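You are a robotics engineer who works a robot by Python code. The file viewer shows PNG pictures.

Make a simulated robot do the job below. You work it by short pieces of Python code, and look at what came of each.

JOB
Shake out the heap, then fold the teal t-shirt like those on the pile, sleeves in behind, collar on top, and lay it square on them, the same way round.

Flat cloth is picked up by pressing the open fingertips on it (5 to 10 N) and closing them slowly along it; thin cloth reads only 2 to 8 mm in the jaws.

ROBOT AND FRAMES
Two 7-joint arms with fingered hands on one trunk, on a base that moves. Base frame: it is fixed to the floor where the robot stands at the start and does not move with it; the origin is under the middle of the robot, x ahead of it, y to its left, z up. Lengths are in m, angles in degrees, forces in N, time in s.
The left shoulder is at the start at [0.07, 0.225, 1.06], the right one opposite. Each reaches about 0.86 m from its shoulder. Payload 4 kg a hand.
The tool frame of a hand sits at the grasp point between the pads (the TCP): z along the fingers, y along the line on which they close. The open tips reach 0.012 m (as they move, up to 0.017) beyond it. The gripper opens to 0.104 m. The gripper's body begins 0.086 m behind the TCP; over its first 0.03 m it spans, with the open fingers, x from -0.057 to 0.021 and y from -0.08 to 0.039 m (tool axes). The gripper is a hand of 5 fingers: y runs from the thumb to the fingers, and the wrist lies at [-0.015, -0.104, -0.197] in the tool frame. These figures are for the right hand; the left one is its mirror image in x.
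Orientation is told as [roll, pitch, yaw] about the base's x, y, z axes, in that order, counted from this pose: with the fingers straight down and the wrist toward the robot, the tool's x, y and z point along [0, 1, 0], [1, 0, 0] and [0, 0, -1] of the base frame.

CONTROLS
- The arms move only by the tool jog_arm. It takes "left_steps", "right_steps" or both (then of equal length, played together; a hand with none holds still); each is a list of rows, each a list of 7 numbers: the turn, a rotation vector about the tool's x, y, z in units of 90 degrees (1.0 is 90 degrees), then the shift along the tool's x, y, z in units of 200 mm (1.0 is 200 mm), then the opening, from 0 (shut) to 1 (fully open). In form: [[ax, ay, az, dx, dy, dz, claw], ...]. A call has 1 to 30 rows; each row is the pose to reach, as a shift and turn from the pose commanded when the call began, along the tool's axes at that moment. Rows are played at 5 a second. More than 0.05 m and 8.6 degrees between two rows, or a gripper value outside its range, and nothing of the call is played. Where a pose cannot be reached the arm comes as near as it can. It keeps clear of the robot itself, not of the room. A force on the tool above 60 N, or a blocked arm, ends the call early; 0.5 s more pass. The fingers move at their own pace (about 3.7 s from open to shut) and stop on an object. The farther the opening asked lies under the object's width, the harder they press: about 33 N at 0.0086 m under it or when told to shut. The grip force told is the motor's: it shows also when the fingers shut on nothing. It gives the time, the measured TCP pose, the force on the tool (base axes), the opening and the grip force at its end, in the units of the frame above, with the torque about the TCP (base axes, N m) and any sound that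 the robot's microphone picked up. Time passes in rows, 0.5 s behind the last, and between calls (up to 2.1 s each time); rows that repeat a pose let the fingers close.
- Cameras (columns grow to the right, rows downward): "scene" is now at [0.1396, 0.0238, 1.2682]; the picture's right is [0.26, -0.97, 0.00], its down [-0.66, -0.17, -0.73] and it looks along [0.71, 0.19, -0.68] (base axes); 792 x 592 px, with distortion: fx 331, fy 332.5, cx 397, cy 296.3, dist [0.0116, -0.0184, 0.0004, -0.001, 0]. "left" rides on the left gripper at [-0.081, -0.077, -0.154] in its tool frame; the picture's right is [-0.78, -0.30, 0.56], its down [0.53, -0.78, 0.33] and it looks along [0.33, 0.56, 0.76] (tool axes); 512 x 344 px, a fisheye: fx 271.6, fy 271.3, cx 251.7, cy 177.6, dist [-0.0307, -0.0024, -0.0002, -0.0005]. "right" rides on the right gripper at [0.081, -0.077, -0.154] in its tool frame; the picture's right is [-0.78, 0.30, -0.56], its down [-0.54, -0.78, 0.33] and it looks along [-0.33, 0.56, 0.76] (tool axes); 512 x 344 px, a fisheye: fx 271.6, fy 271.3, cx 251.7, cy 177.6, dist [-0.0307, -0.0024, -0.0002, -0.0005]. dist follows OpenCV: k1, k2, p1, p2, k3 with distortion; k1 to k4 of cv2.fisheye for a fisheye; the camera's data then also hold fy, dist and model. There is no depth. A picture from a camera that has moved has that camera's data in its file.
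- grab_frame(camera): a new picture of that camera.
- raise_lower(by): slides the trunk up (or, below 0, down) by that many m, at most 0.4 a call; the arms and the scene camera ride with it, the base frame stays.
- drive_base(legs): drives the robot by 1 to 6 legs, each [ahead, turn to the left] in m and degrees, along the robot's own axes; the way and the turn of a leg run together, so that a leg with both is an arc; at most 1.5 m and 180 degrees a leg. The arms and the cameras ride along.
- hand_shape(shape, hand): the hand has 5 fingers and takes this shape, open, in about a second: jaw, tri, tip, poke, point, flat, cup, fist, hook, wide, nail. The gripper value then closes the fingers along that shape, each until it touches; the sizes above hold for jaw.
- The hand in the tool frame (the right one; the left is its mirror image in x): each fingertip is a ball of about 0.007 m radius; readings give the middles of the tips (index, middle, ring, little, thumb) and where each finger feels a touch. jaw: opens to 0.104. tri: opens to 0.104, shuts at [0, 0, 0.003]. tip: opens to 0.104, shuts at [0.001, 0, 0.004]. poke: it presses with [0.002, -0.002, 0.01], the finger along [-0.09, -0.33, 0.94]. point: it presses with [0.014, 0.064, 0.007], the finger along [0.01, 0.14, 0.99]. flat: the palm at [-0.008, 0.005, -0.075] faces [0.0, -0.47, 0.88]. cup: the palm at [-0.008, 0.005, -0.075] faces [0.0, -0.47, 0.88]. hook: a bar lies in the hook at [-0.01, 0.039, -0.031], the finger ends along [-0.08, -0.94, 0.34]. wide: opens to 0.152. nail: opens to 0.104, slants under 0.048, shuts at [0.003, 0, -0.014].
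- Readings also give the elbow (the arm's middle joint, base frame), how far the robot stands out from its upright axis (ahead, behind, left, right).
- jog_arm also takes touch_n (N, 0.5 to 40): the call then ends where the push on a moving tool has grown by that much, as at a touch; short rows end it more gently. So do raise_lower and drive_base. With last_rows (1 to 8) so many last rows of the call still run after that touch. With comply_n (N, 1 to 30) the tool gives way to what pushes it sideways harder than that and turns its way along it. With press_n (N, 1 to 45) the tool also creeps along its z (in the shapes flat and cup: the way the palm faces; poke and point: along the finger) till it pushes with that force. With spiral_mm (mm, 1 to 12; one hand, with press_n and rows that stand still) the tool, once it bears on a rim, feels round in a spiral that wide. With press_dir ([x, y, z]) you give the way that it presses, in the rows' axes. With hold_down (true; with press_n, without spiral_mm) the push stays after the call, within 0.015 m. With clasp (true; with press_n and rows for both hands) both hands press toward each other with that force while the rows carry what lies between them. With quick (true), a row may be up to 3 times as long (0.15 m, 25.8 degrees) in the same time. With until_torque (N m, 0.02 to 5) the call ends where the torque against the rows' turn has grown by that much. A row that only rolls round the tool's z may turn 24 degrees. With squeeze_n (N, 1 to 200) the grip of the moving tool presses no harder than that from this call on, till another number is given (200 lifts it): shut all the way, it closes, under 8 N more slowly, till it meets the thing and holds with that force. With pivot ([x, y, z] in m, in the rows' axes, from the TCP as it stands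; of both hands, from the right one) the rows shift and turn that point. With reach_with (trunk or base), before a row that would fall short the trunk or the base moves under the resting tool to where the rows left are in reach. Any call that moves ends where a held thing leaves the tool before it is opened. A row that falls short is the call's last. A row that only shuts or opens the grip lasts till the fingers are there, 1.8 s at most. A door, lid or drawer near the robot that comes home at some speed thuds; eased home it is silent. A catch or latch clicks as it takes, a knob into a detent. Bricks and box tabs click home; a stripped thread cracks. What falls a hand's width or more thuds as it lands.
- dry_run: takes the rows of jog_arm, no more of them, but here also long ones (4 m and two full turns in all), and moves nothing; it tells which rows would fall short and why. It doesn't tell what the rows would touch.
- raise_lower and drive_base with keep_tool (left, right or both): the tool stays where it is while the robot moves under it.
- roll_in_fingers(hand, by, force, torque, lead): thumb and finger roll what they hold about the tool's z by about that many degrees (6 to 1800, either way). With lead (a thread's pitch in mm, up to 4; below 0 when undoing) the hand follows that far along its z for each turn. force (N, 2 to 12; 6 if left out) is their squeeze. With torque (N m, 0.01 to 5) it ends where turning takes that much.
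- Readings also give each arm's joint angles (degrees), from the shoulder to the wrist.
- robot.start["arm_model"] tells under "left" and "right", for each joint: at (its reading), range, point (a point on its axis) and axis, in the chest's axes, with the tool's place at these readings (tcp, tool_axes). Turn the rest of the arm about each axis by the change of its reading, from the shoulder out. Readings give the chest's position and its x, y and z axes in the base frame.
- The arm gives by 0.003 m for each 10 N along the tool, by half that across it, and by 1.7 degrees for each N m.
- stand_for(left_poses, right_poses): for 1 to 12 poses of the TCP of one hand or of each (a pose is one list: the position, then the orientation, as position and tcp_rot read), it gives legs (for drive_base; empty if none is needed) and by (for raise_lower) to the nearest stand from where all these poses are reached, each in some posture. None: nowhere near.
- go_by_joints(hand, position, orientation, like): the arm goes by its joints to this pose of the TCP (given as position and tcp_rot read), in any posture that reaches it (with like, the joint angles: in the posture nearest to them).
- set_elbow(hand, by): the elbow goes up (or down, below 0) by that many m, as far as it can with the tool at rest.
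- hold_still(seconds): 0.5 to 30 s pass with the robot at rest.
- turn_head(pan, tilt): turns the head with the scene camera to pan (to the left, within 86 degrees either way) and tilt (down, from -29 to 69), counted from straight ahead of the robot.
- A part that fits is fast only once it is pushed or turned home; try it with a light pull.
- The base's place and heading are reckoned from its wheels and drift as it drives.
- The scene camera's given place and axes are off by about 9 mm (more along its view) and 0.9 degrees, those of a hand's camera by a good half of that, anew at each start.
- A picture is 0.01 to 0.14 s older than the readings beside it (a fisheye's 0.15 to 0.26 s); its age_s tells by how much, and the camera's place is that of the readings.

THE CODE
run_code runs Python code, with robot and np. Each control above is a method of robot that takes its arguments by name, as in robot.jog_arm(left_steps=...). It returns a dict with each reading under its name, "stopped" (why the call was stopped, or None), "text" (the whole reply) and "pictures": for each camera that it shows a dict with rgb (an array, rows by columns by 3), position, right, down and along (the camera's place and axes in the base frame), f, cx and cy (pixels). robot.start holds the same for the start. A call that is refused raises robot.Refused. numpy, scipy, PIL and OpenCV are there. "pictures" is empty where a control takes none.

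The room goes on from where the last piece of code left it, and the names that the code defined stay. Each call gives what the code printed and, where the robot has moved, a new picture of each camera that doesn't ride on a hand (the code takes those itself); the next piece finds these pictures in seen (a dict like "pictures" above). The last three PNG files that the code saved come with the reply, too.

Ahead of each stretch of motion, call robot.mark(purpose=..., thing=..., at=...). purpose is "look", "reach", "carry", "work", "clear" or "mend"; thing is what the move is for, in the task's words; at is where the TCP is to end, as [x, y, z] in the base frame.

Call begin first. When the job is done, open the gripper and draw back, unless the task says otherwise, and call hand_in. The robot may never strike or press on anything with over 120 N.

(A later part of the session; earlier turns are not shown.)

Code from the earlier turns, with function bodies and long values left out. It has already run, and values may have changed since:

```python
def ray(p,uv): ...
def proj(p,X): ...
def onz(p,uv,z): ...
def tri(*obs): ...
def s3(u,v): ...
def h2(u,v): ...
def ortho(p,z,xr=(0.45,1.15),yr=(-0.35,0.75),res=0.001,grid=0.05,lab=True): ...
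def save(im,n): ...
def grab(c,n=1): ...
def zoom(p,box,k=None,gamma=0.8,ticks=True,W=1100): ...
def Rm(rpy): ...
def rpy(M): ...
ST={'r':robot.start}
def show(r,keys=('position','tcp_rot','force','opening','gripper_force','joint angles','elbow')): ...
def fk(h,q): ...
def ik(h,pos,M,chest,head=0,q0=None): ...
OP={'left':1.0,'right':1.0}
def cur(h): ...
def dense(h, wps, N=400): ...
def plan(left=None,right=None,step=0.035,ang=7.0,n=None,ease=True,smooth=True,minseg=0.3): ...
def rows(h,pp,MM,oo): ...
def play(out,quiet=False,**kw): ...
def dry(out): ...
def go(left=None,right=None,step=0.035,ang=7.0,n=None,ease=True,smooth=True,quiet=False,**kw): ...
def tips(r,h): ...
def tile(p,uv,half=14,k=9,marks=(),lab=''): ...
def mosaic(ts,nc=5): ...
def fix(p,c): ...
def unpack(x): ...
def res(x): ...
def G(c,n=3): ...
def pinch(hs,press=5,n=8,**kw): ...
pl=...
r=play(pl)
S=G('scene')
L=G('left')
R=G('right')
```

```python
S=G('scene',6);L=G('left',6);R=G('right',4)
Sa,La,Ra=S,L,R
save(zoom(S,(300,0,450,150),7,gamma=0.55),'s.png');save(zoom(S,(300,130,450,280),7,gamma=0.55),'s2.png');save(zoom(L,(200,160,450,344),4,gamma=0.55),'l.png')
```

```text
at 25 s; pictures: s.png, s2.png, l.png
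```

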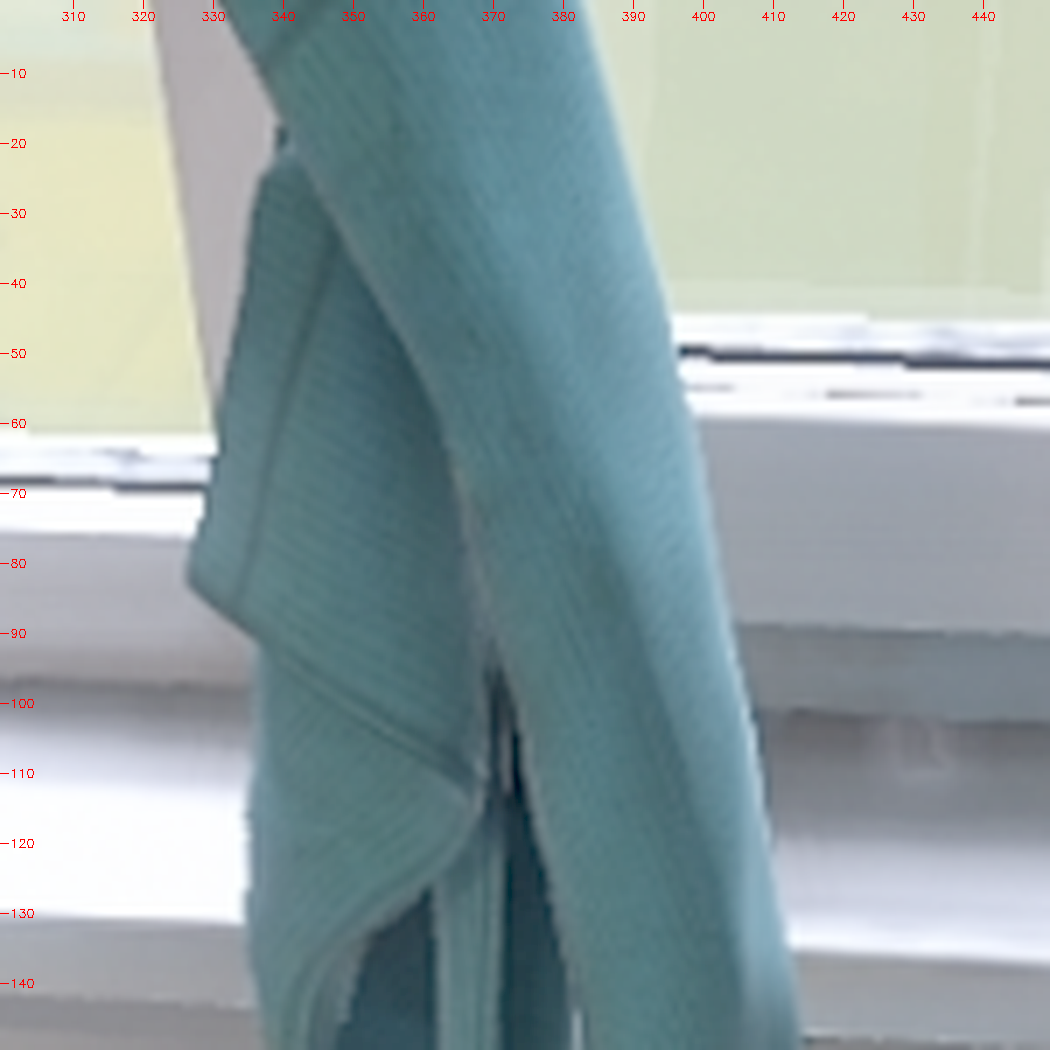

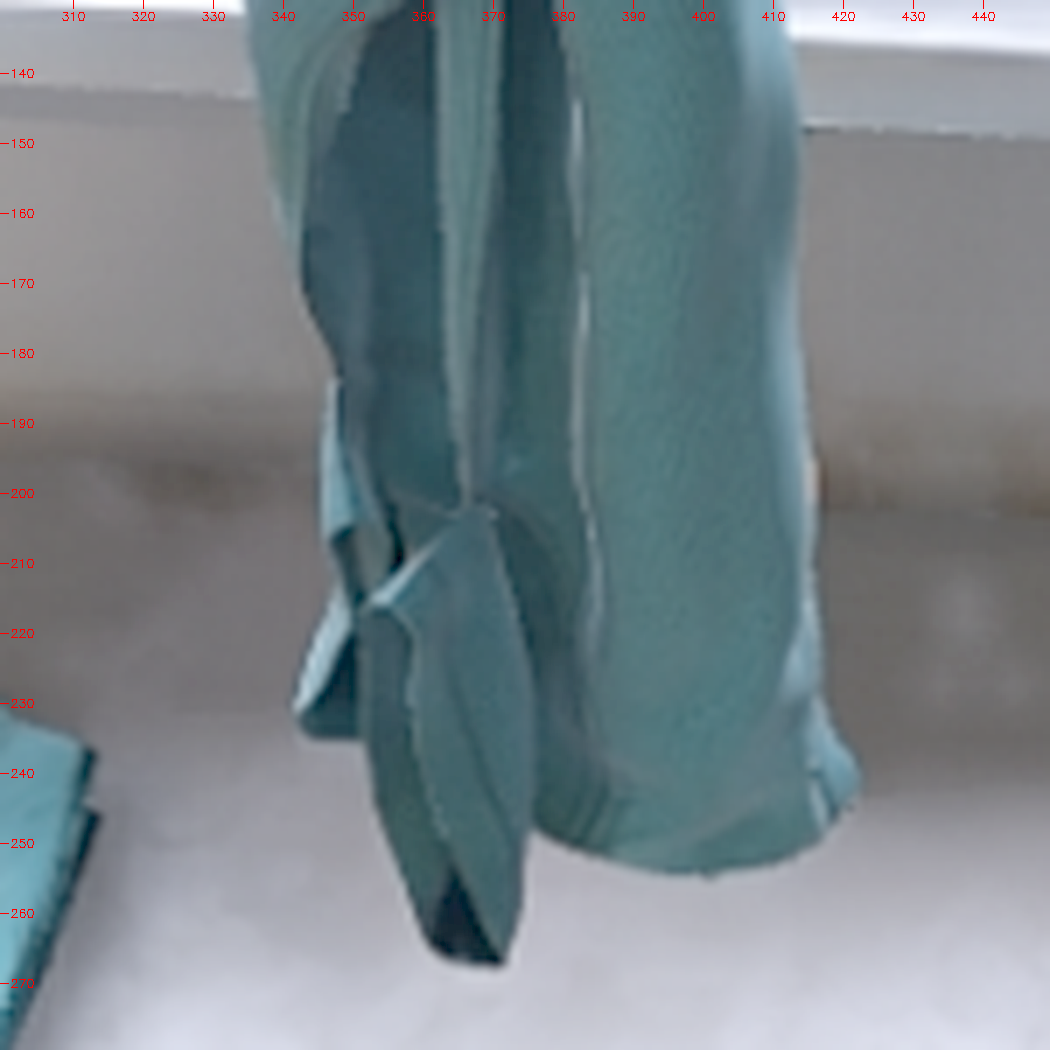

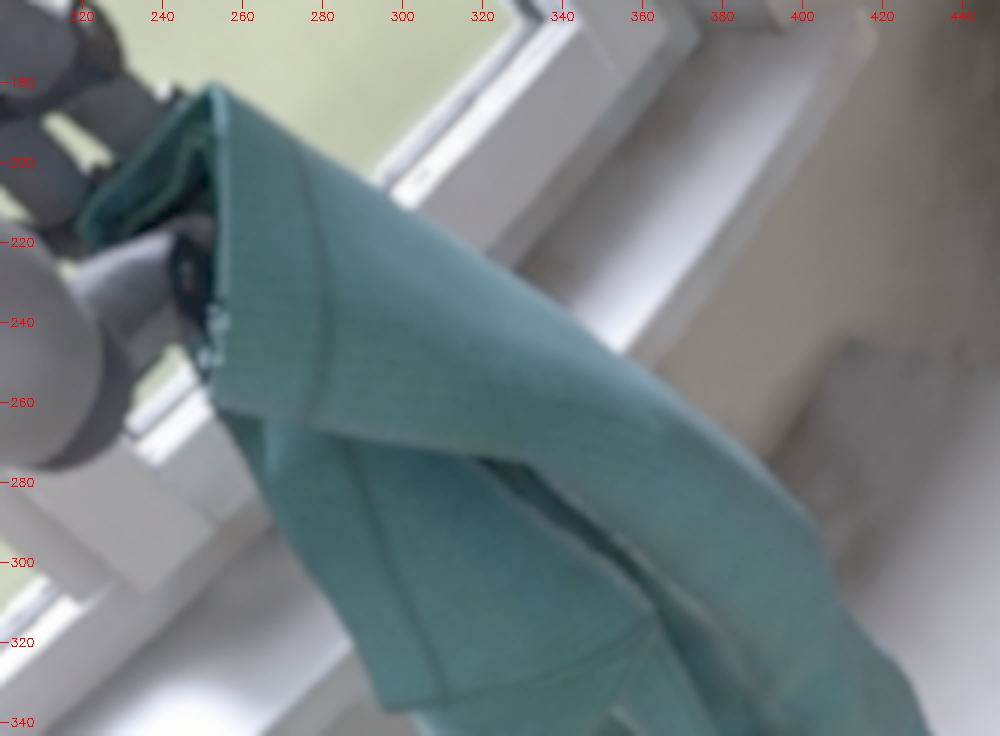

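```python
S=G('scene',4);L=G('left',4)
print(ST['r']['left_position'],ST['r']['left_tcp_rot'])
print('B',tri((S,(326.5,82.5)),(L,(295,337))))
print('seam bend',tri((S,(367,112)),(L,(362,312))))
print('stitch/seam',tri((S,(333.5,86.5)),(L,(311,335.5))))
print('hem top',tri((S,(337,24)),(L,(266,278))))
print('kite',tri((S,(415.5,200)),(Ra,(76,72))))
print('bottom right',tri((S,(422,241)),(Ra,(87,123))))
print('sleeve low', [ (S['position']+ray(S,(366,267))*(x-S['position'][0])/ray(S,(366,267))[0]).round(3) for x in (0.7,0.75,0.8)])
save(zoom(S,(280,0,460,290),3,gamma=0.55),'s.png');save(zoom(L,(200,160,450,344),4,gamma=0.55),'l.png')
```

```text
[0.7815, 0.1295, 1.2979] [-0.2, -39.8, -30.2]
B (array([0.7624, 0.1619, 1.213 ]), array([0.0004, 0.0004]))
seam bend (array([0.7505, 0.1121, 1.1902]), array([0.0006, 0.0006]))
stitch/seam (array([0.7515, 0.151 , 1.2139]), array([0.0012, 0.0012]))
hem top (array([0.7747, 0.1445, 1.2654]), array([0.0006, 0.0006]))
kite (array([0.8032, 0.055 , 1.0231]), array([0.0004, 0.0004]))
bottom right (array([0.8166, 0.0388, 0.9118]), array([0.0002, 0.0002]))
sleeve low [array([0.7  , 0.122, 0.957]), array([0.75 , 0.139, 0.892]), array([0.8  , 0.156, 0.826])]
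at 25 s; pictures: s.png, l.png
```

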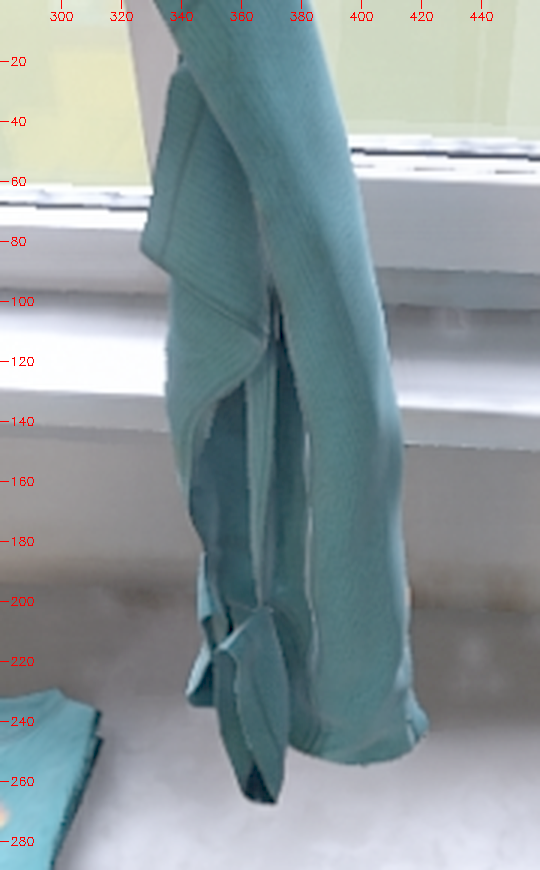

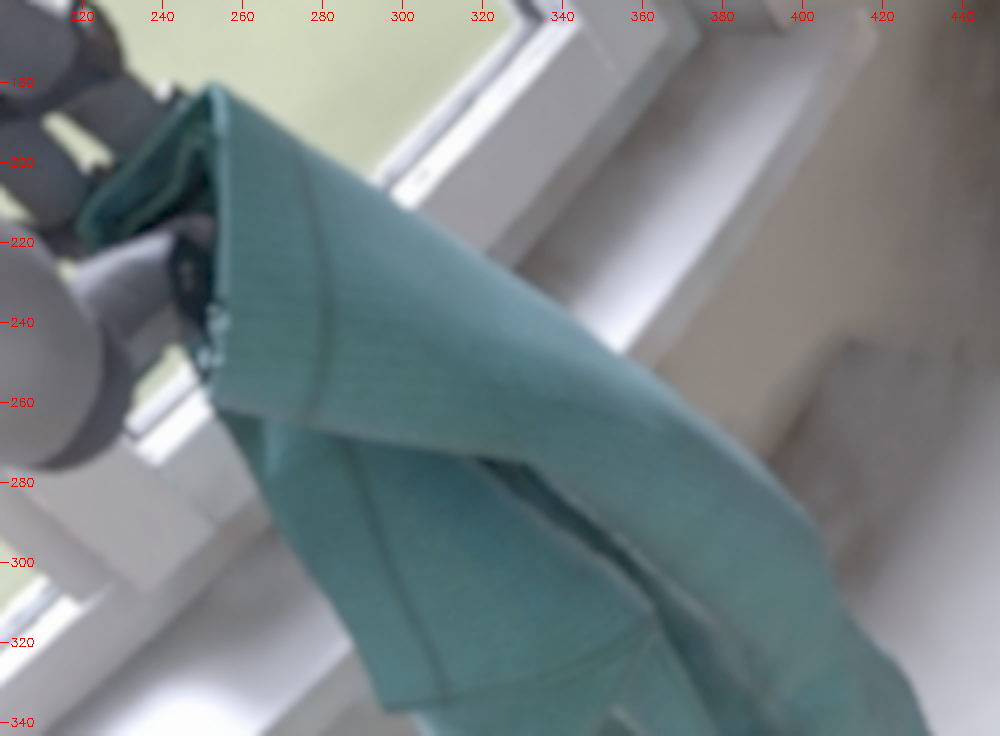

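```python
pl=plan(left=[((0.69,0.15,1.22),(0,-25,-10),0),((0.665,0.15,1.15),(0,-20,0),0),((0.74,0.10,1.02),(0,-22,-3),0),((0.84,0.04,0.90),(0,-27,-10),0),((0.925,-0.01,0.81),(0,-30,-18),0)],step=0.022,ang=5)
dry(pl)
```

```text
dry 38 rows: left hand would fall short: row 9, 10, 11, 12, 13 (row 9: joint 4 at its end (1 is at the shoulder); short by 0.01 m and 1.0 degrees; another posture of the arm reaches the last pose; with reach_with the robot looks for a place from which the rows are in reach)
left fingertips at the last pose, as now bent (base frame): [[0.939, -0.022, 0.813], [0.934, 0.0, 0.811], [0.937, 0.016, 0.812], [0.938, 0.031, 0.824], [0.926, -0.013, 0.813]]
at 25 s; pictures: scene
```

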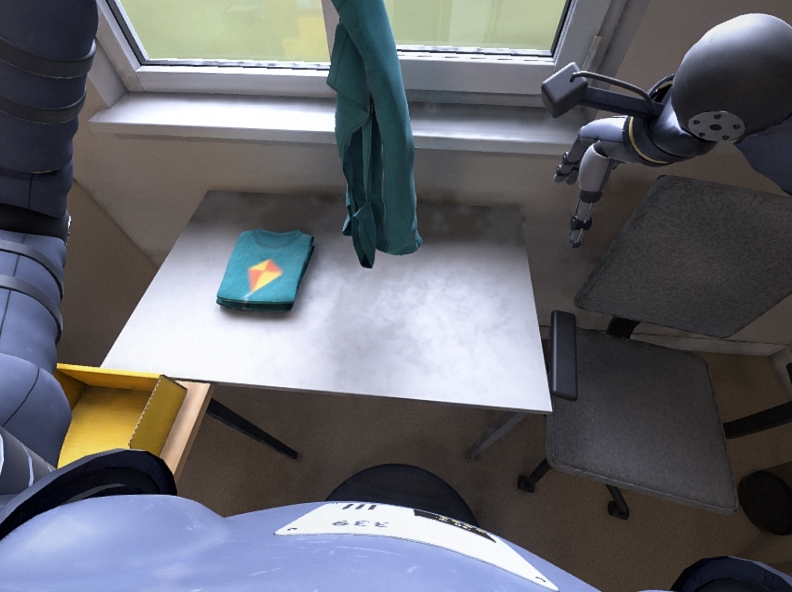

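```python
pl=plan(left=[((0.70,0.15,1.22),(0,-20,-12),0),((0.675,0.145,1.15),(0,-10,-3),0),((0.75,0.10,1.02),(0,-18,-3),0),((0.845,0.04,0.90),(0,-27,-10),0),((0.925,-0.01,0.81),(0,-30,-18),0)],step=0.029,ang=6)
d=dry(pl)
if 'every row' in d['text']:
    robot.mark(purpose='work',thing='teal t-shirt: draw it out on the table',at=[0.925,-0.01,0.81])
    r=play(pl)
    S=G('scene');L=G('left');R=G('right')
    save(zoom(S,(290,200,530,410),4),'s.png');save(zoom(R,(0,60,240,300),4),'r.png')
```

```text
dry 29 rows: every row is in reach
left fingertips at the last pose, as now bent (base frame): [[0.939, -0.022, 0.813], [0.934, 0.0, 0.811], [0.937, 0.016, 0.812], [0.938, 0.031, 0.824], [0.926, -0.013, 0.813]]
t 31.1 stopped: None base [0.2378, -0.0022, 0.3] chest [0.2355, 0.0004, 1.2089]
  left position=[0.9255, -0.0106, 0.81] tcp_rot=[-0.2, -29.9, -17.7] force=[0.4, 1.1, -0.2] opening=0.0018 gripper_force=33.0 joint angles=[56.5, 15.6, -87.7, 68.6, -12.9, -36.6, 88.6] elbow=[0.574, 0.296, 1.031]
  right position=[0.7293, -0.1546, 1.1029] tcp_rot=[0.1, 0.0, 0.2] force=[0.5, 0.9, 0.1] opening=0.1036 gripper_force=0.1 joint angles=[87.0, 47.6, -68.0, 124.1, 63.4, -96.7, 69.9] elbow=[0.544, -0.454, 1.204]
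at 31 s; pictures: scene, s.png, r.png
```

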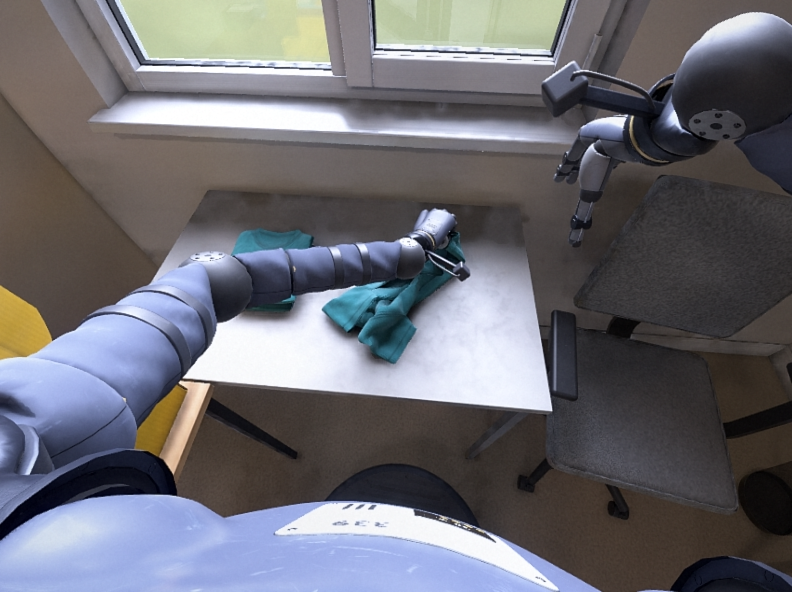

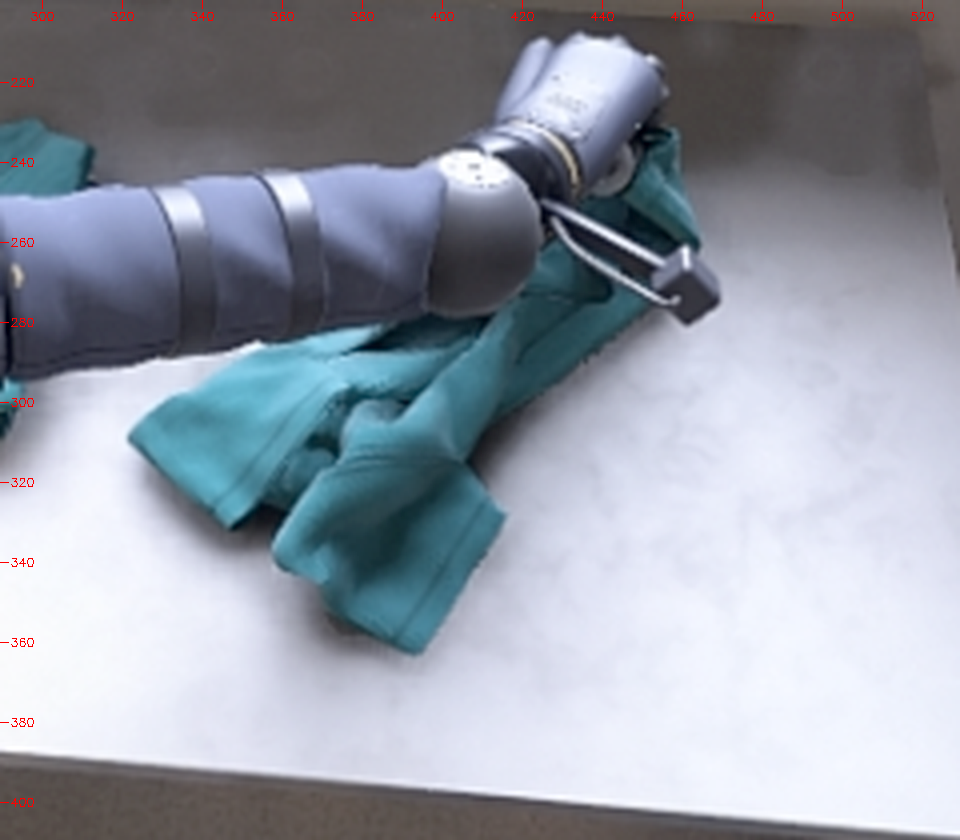

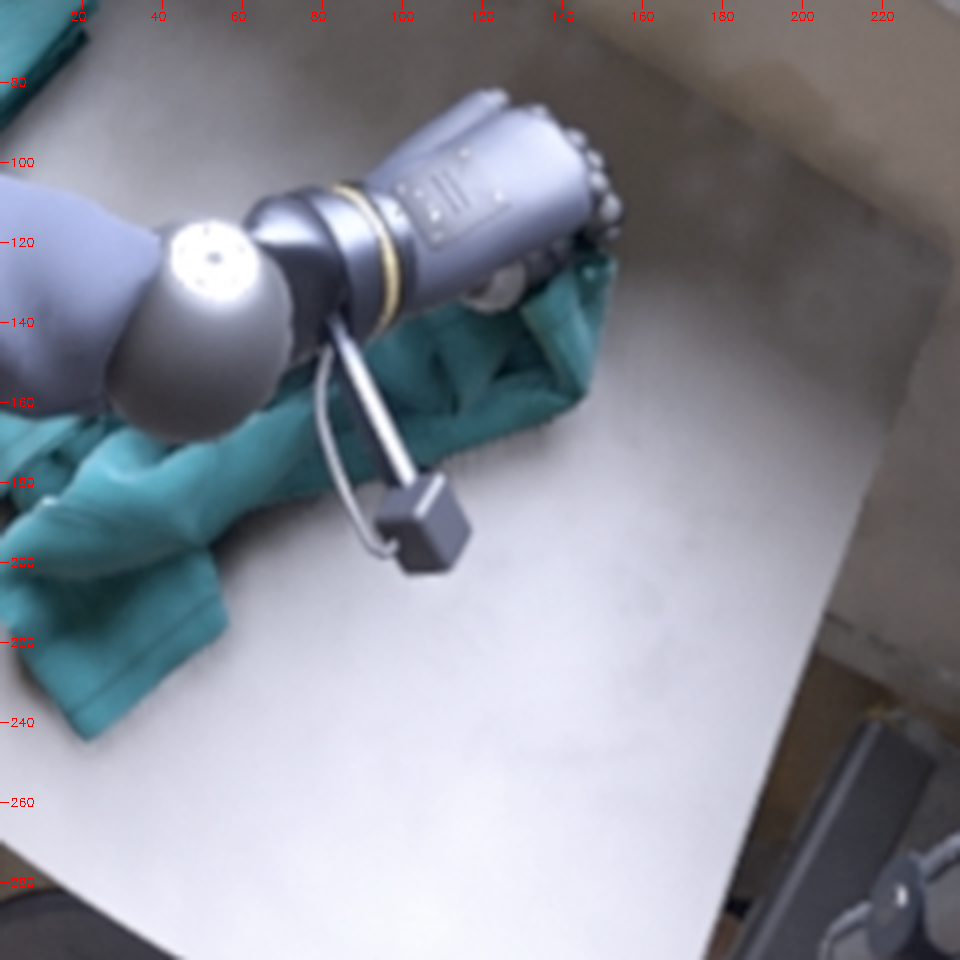

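```python
for uv in [(322,309),(347,331),(376,297),(358,337),(394,362),(416,328)]: print(uv,onz(S,uv,0.77).round(3))
def opn(hs,to,n=3,**kw):
    r=robot.jog_arm(**{h+'_steps':[[0,0,0,0,0,0,to]]*n for h in hs},**kw); ST['r']=r
    for h in hs: OP[h]=to
    return r
robot.mark(purpose='clear',thing='hem of the teal t-shirt',at=[0.925,-0.01,0.81])
opn(['left'],0.45,n=1)
robot.mark(purpose='reach',thing='shoulders of the teal t-shirt',at=[0.63,0.04,0.90])
pl=plan(left=[((0.91,0.0,0.87),(0,-28,-18),0.5),((0.82,0.14,0.94),(0,-15,-25),0.5),((0.73,0.27,0.94),(0,-5,-30),0.5)],
        right=[((0.725,-0.15,1.09),(0,0,0),0.9),((0.68,-0.10,1.02),(0,0,0),0.7),((0.63,-0.01,0.90),(0,0,-5),0.5)])
dry(pl); r=play(pl)
S=G('scene');L=G('left');R=G('right')
save(zoom(S,(290,200,530,410),4),'s.png');save(zoom(R,(40,20,360,300),3),'r.png');save(zoom(L,(200,60,512,344),3),'l.png')
```

```text
(322, 309) [0.711 0.24  0.77 ]
(347, 331) [0.667 0.172 0.77 ]
(376, 297) [0.762 0.129 0.77 ]
(358, 337) [0.657 0.145 0.77 ]
(394, 362) [0.616 0.061 0.77 ]
(416, 328) [0.699 0.028 0.77 ]
dry 15 rows: every row is in reach
left fingertips at the last pose, as now bent (base frame): [[0.754, 0.25, 0.939], [0.763, 0.264, 0.939], [0.771, 0.279, 0.943], [0.779, 0.292, 0.955], [0.704, 0.286, 0.934]]
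right fingertips at the last pose, as now bent (base frame): [[0.688, -0.009, 0.897], [0.688, -0.026, 0.896], [0.686, -0.043, 0.9], [0.683, -0.058, 0.919], [0.571, -0.005, 0.898]]
t 36.0 stopped: None base [0.2378, -0.0022, 0.3] chest [0.235, 0.0012, 1.2098]
  left position=[0.7296, 0.2711, 0.9398] tcp_rot=[0.2, -5.5, -30.0] force=[0.0, -1.4, 0.2] opening=0.0516 gripper_force=0.0 joint angles=[89.0, 75.7, -105.1, 119.6, 64.5, -36.0, 24.9] elbow=[0.403, 0.541, 1.203]
  right position=[0.6299, -0.009, 0.8999] tcp_rot=[-0.1, 0.0, -4.9] force=[1.8, 0.6, 1.1] opening=0.0516 gripper_force=0.0 joint angles=[66.1, 20.1, -92.9, 126.8, 29.7, -106.5, 104.7] elbow=[0.596, -0.317, 1.081]
at 36 s; pictures: scene, s.png, r.png, l.png
```

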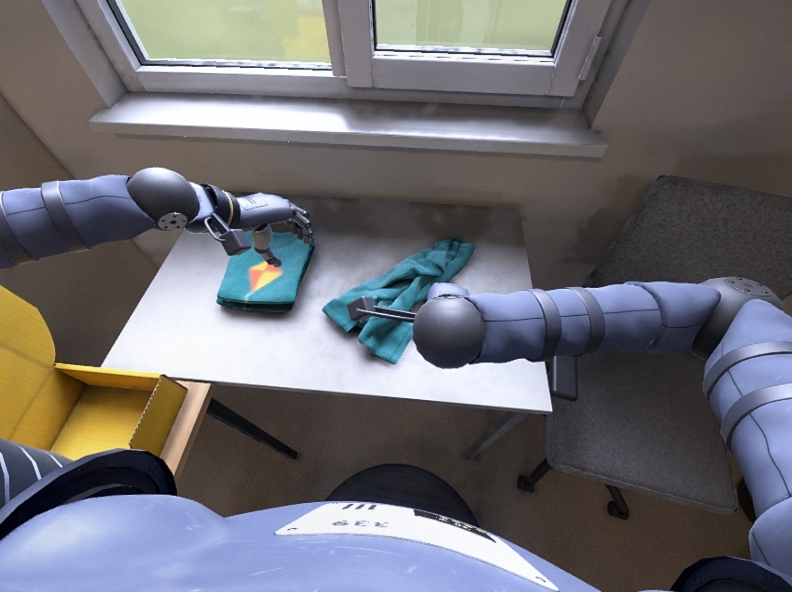

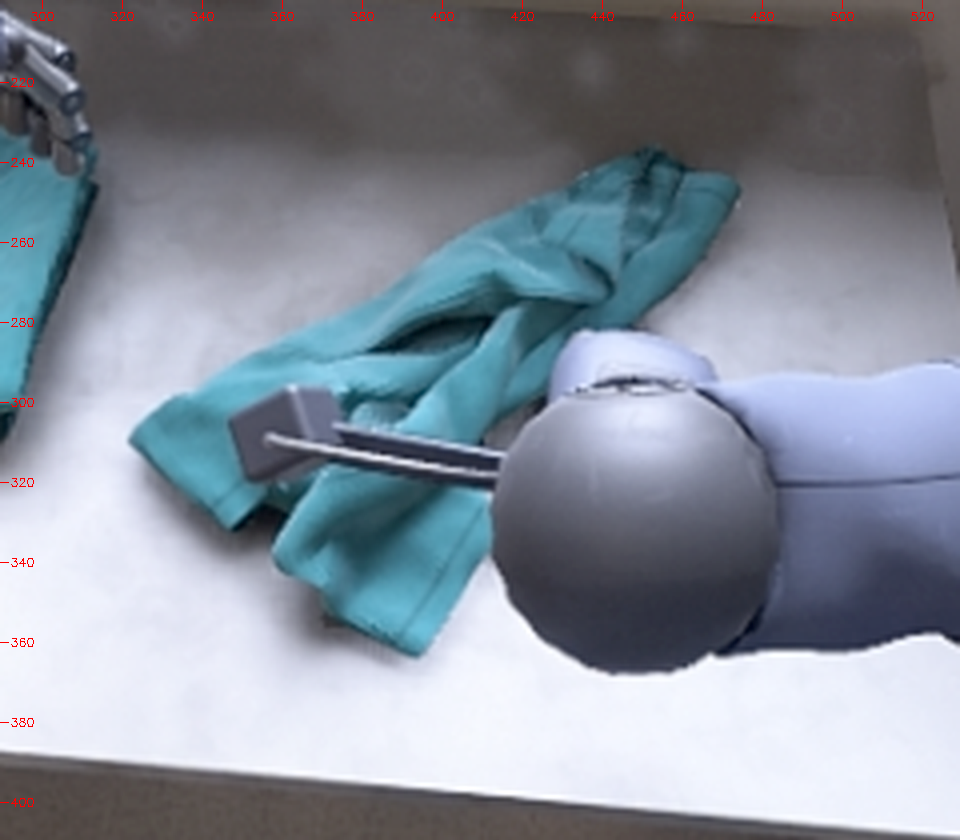

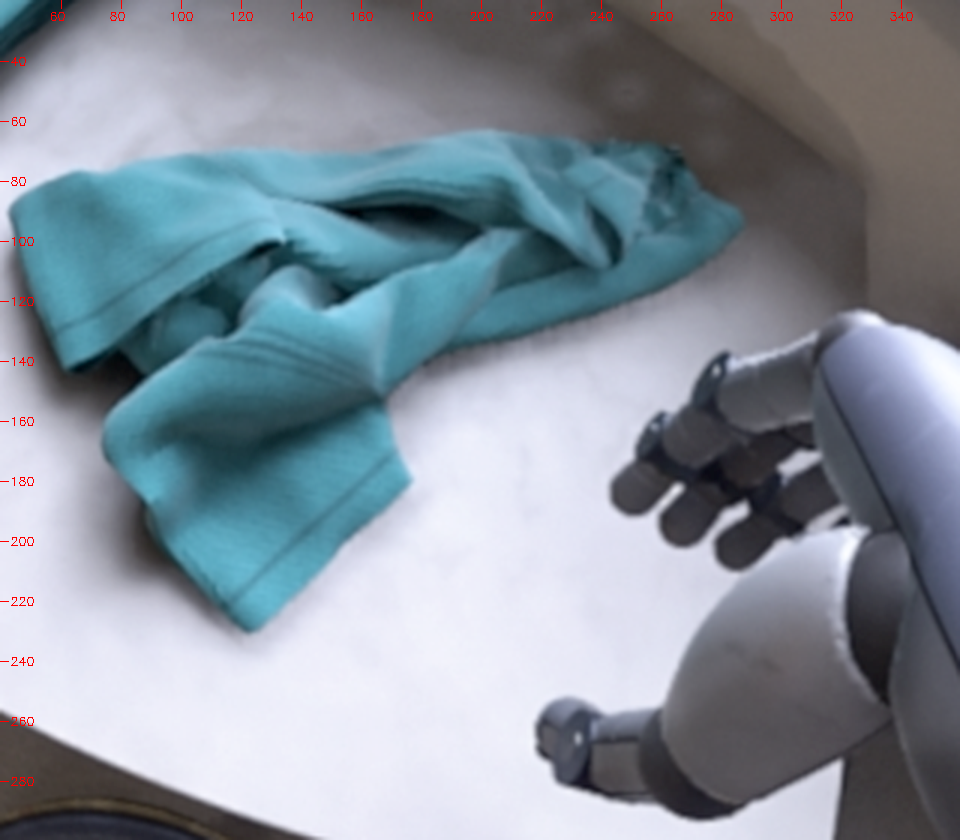

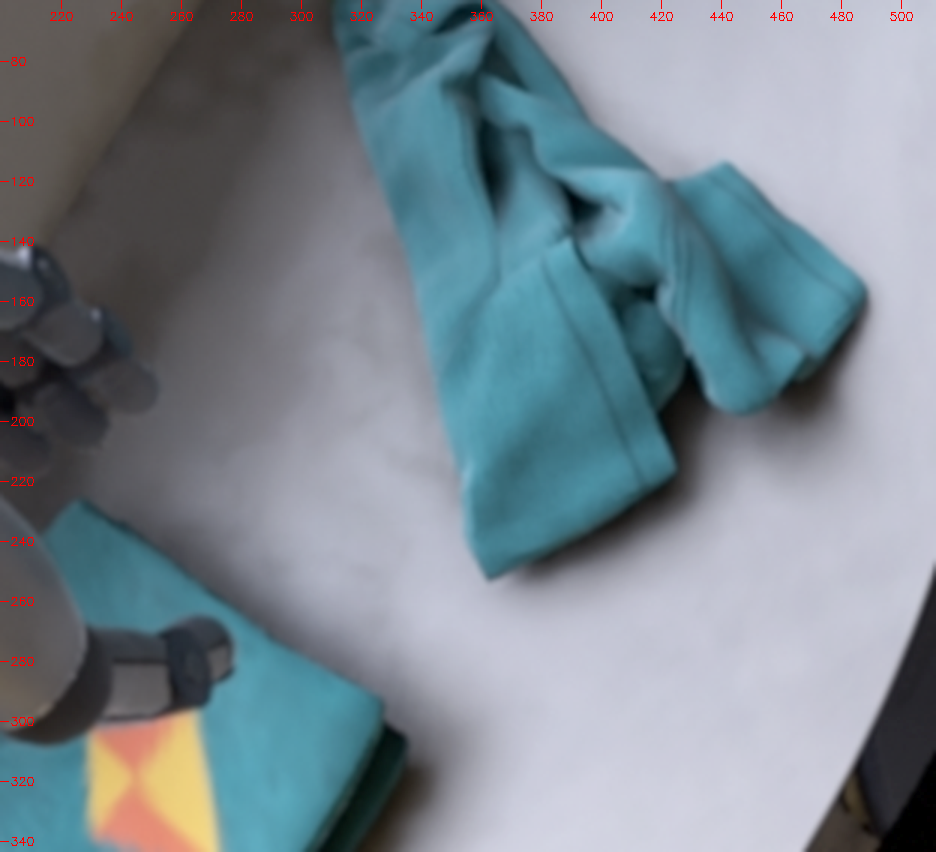

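```python
for n,a,b,c in [('Bcuff top',(123,230),(488,157),(394,362)),('Bcuff low',(176,180),(441,114),None),('B notch',(90,187),(467,177),(371,344)),('B bulge',(75,167),(446,196),(358,338)),('B armpit',(167,152),(423,120),None),('A fold',(43,89),(362,252),(322,309)),('Acuff top',(63,143),(424,215),(347,331)),('Acuff low',(134,100),(390,139),None)]:
    o=[(R,a),(L,b)]+([(S,c)] if c else []); print(n,tri(*o))
save(ortho(R,0.775,xr=(0.55,1.0),yr=(-0.15,0.32),res=0.0005,grid=0.02),'o.png')
save(zoom(G('right',8),(35,65,195,240),6,gamma=0.7),'r.png')
```

```text
Bcuff top (array([0.6157, 0.0616, 0.7641]), array([0.0019, 0.0027, 0.0023]))
Bcuff low (array([0.6984, 0.0274, 0.7644]), array([0.0011, 0.0011]))
B notch (array([0.633 , 0.1118, 0.7926]), array([0.0016, 0.0027, 0.0031]))
B bulge (array([0.6473, 0.1402, 0.7824]), array([0.0034, 0.0005, 0.0031]))
B armpit (array([0.7168, 0.0543, 0.7782]), array([0.0022, 0.0022]))
A fold (array([0.7108, 0.2406, 0.768 ]), array([0.0011, 0.0015, 0.0014]))
Acuff top (array([0.664 , 0.1691, 0.7746]), array([0.0022, 0.001 , 0.0021]))
Acuff low (array([0.7305, 0.117 , 0.817 ]), array([0.0009, 0.0009]))
at 36 s; pictures: o.png, r.png
```

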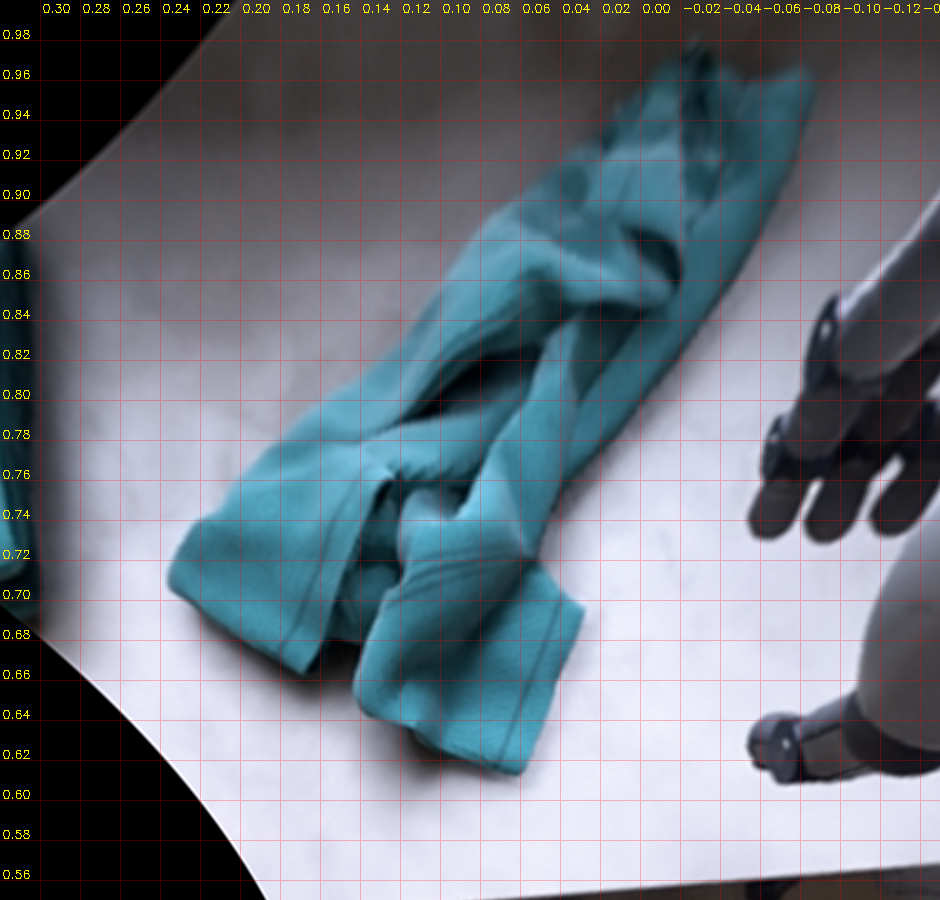

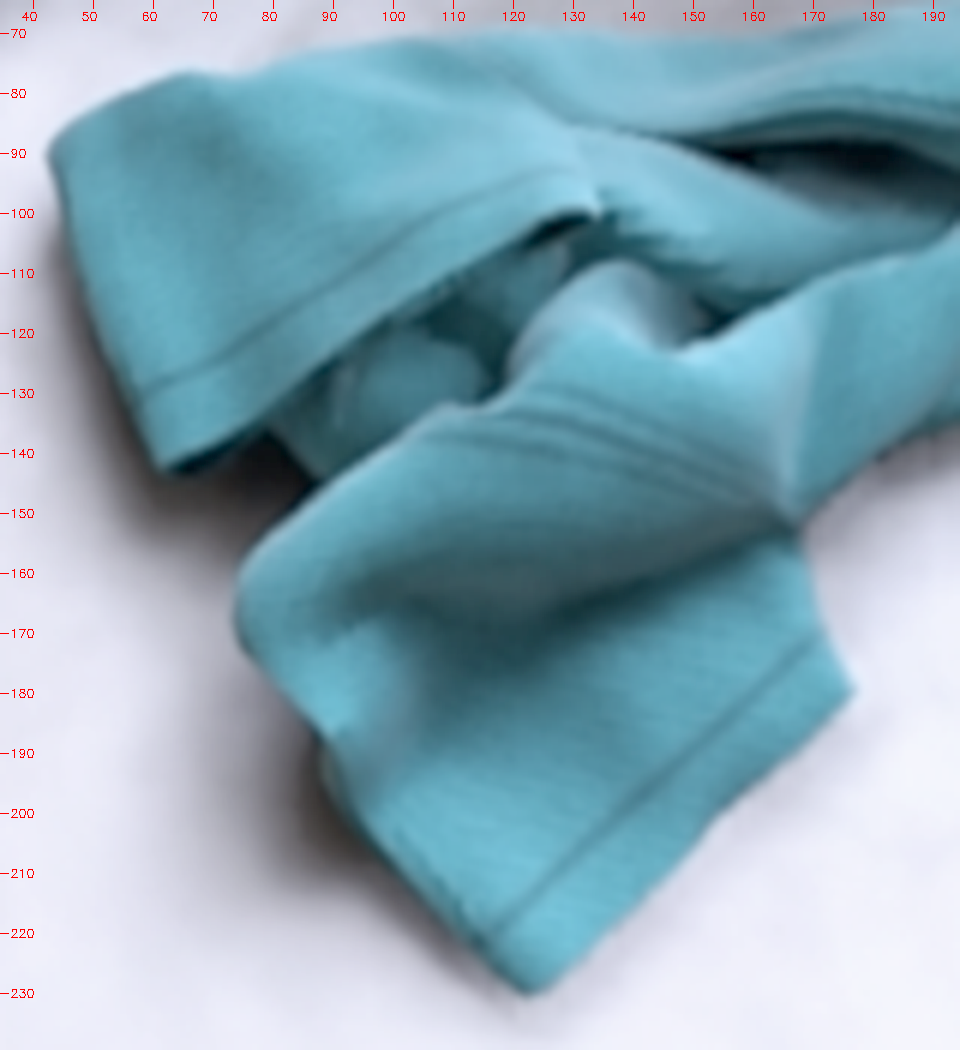

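```python
robot.mark(purpose='reach',thing='right sleeve of the teal t-shirt',at=[0.631,0.068,0.774])
pl=plan(right=[((0.628,0.05,0.83),(0,0,35),0.42),((0.631,0.068,0.79),(0,0,45),0.40)]); dry(pl); play(pl,quiet=True)
r=go(right=[((0.631,0.068,0.765),None,0.40)],step=0.006,ease=False,touch_n=6)
R=G('right'); save(zoom(R,(120,100,380,330),3),'r0.png')
robot.mark(purpose='work',thing='right sleeve of the teal t-shirt',at=[0.631,0.068,0.774])
r=pinch(['right'],5,n=7)
R=G('right'); save(zoom(R,(120,100,380,330),3),'r.png')
```

```text
dry 9 rows: every row is in reach
right fingertips at the last pose, as now bent (base frame): [[0.65, 0.095, 0.786], [0.662, 0.083, 0.786], [0.674, 0.072, 0.79], [0.687, 0.062, 0.802], [0.607, 0.043, 0.787]]
t 40.0 stopped: stopped in row 5 (right hand): the force on the tool changed by as much as was asked; the commanded pose now lies on the row's line, as far along as the tool got base [0.2378, -0.0022, 0.3] chest [0.2352, 0.0008, 1.2093]
  left position=[0.73, 0.2704, 0.9395] tcp_rot=[0.2, -5.4, -29.9] force=[0.4, -0.9, 0.0] opening=0.0516 gripper_force=0.0 joint angles=[89.1, 75.6, -105.1, 119.6, 64.6, -36.1, 24.9] elbow=[0.403, 0.541, 1.203]
  right position=[0.6315, 0.0683, 0.7732] tcp_rot=[-0.2, -0.2, 44.7] force=[3.0, 0.5, 0.5] opening=0.0416 gripper_force=0.1 joint angles=[63.6, 18.9, -107.7, 107.6, 21.3, -55.8, 68.3] elbow=[0.589, -0.312, 1.062]
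t 44.0 stopped: None base [0.2378, -0.0022, 0.3] chest [0.2349, 0.0008, 1.2093]
  left position=[0.7297, 0.2705, 0.9398] tcp_rot=[0.2, -5.4, -29.9] force=[0.2, -0.9, -0.4] opening=0.0516 gripper_force=0.0 joint angles=[89.1, 75.6, -105.1, 119.6, 64.6, -36.1, 25.0] elbow=[0.403, 0.541, 1.203]
  right position=[0.6305, 0.0681, 0.7724] tcp_rot=[-0.1, -0.3, 44.8] force=[2.6, 0.6, 3.9] opening=0.0074 gripper_force=33.4 joint angles=[63.4, 19.1, -107.7, 107.7, 21.1, -55.7, 68.2] elbow=[0.588, -0.313, 1.061]
at 44 s; pictures: scene, r0.png, r.png
```

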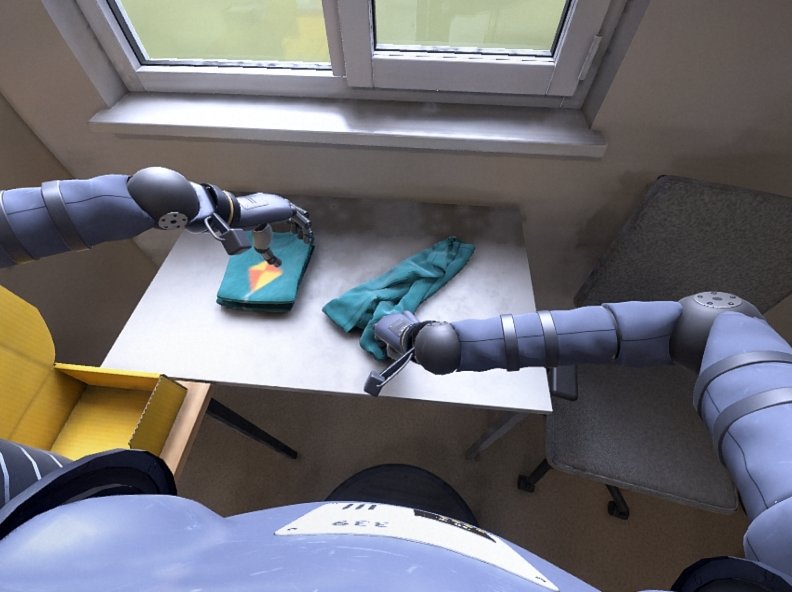

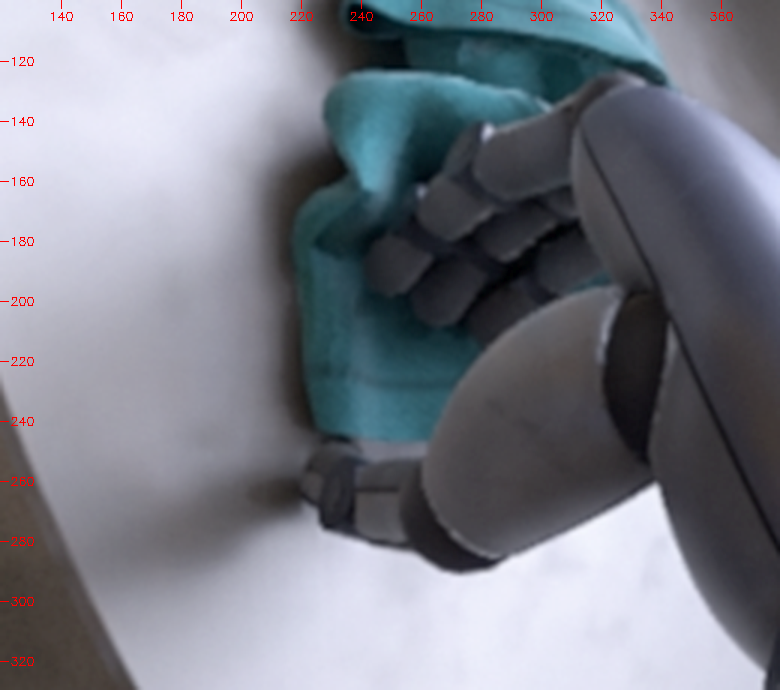

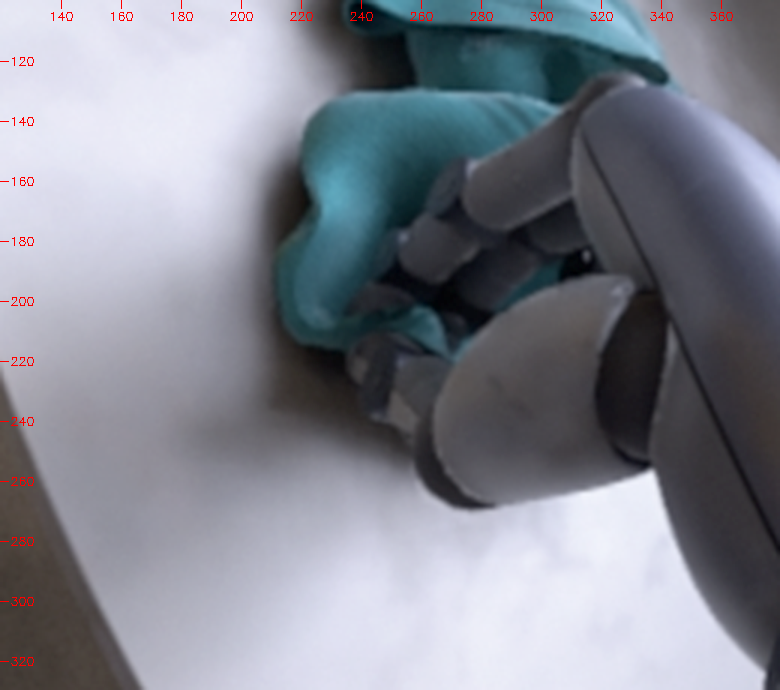

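```python
robot.mark(purpose='work',thing='right sleeve of the teal t-shirt: spread it',at=[0.62,-0.12,0.815])
pl=plan(right=[((0.628,0.05,0.81),(0,0,45),0),((0.62,-0.12,0.815),(0,0,55),0)],left=[((0.72,0.26,0.935),(0,-3,-42),0.48),((0.69,0.22,0.90),(0,0,-95),0.42)],step=0.025)
dry(pl); r=play(pl)
S=G('scene');L=G('left');R=G('right')
save(zoom(S,(290,200,530,410),4),'s.png');save(zoom(R,(100,0,420,280),3),'r.png');save(zoom(L,(150,0,512,344),3),'l.png')
```

```text
dry 12 rows: every row is in reach
left fingertips at the last pose, as now bent (base frame): [[0.681, 0.187, 0.896], [0.698, 0.186, 0.896], [0.715, 0.184, 0.9], [0.73, 0.18, 0.912], [0.693, 0.254, 0.897]]
right fingertips at the last pose, as now bent (base frame): [[0.623, -0.107, 0.809], [0.633, -0.12, 0.811], [0.647, -0.13, 0.813], [0.661, -0.138, 0.825], [0.62, -0.119, 0.814]]
t 46.9 stopped: None base [0.2378, -0.0022, 0.3] chest [0.2354, 0.0005, 1.2103]
  left position=[0.6902, 0.22, 0.8998] tcp_rot=[0.1, -0.2, -95.2] force=[1.8, -0.2, 0.0] opening=0.0452 gripper_force=0.0 joint angles=[82.2, 61.0, -100.0, 101.4, 118.7, -55.9, -69.4] elbow=[0.478, 0.506, 1.183]
  right position=[0.621, -0.1211, 0.8133] tcp_rot=[-0.1, 0.2, 55.0] force=[2.0, 1.5, 0.0] opening=0.006 gripper_force=33.5 joint angles=[78.0, 54.1, -119.1, 124.6, 31.7, -32.6, 44.3] elbow=[0.508, -0.48, 1.158]
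at 47 s; pictures: scene, s.png, r.png, l.png
```

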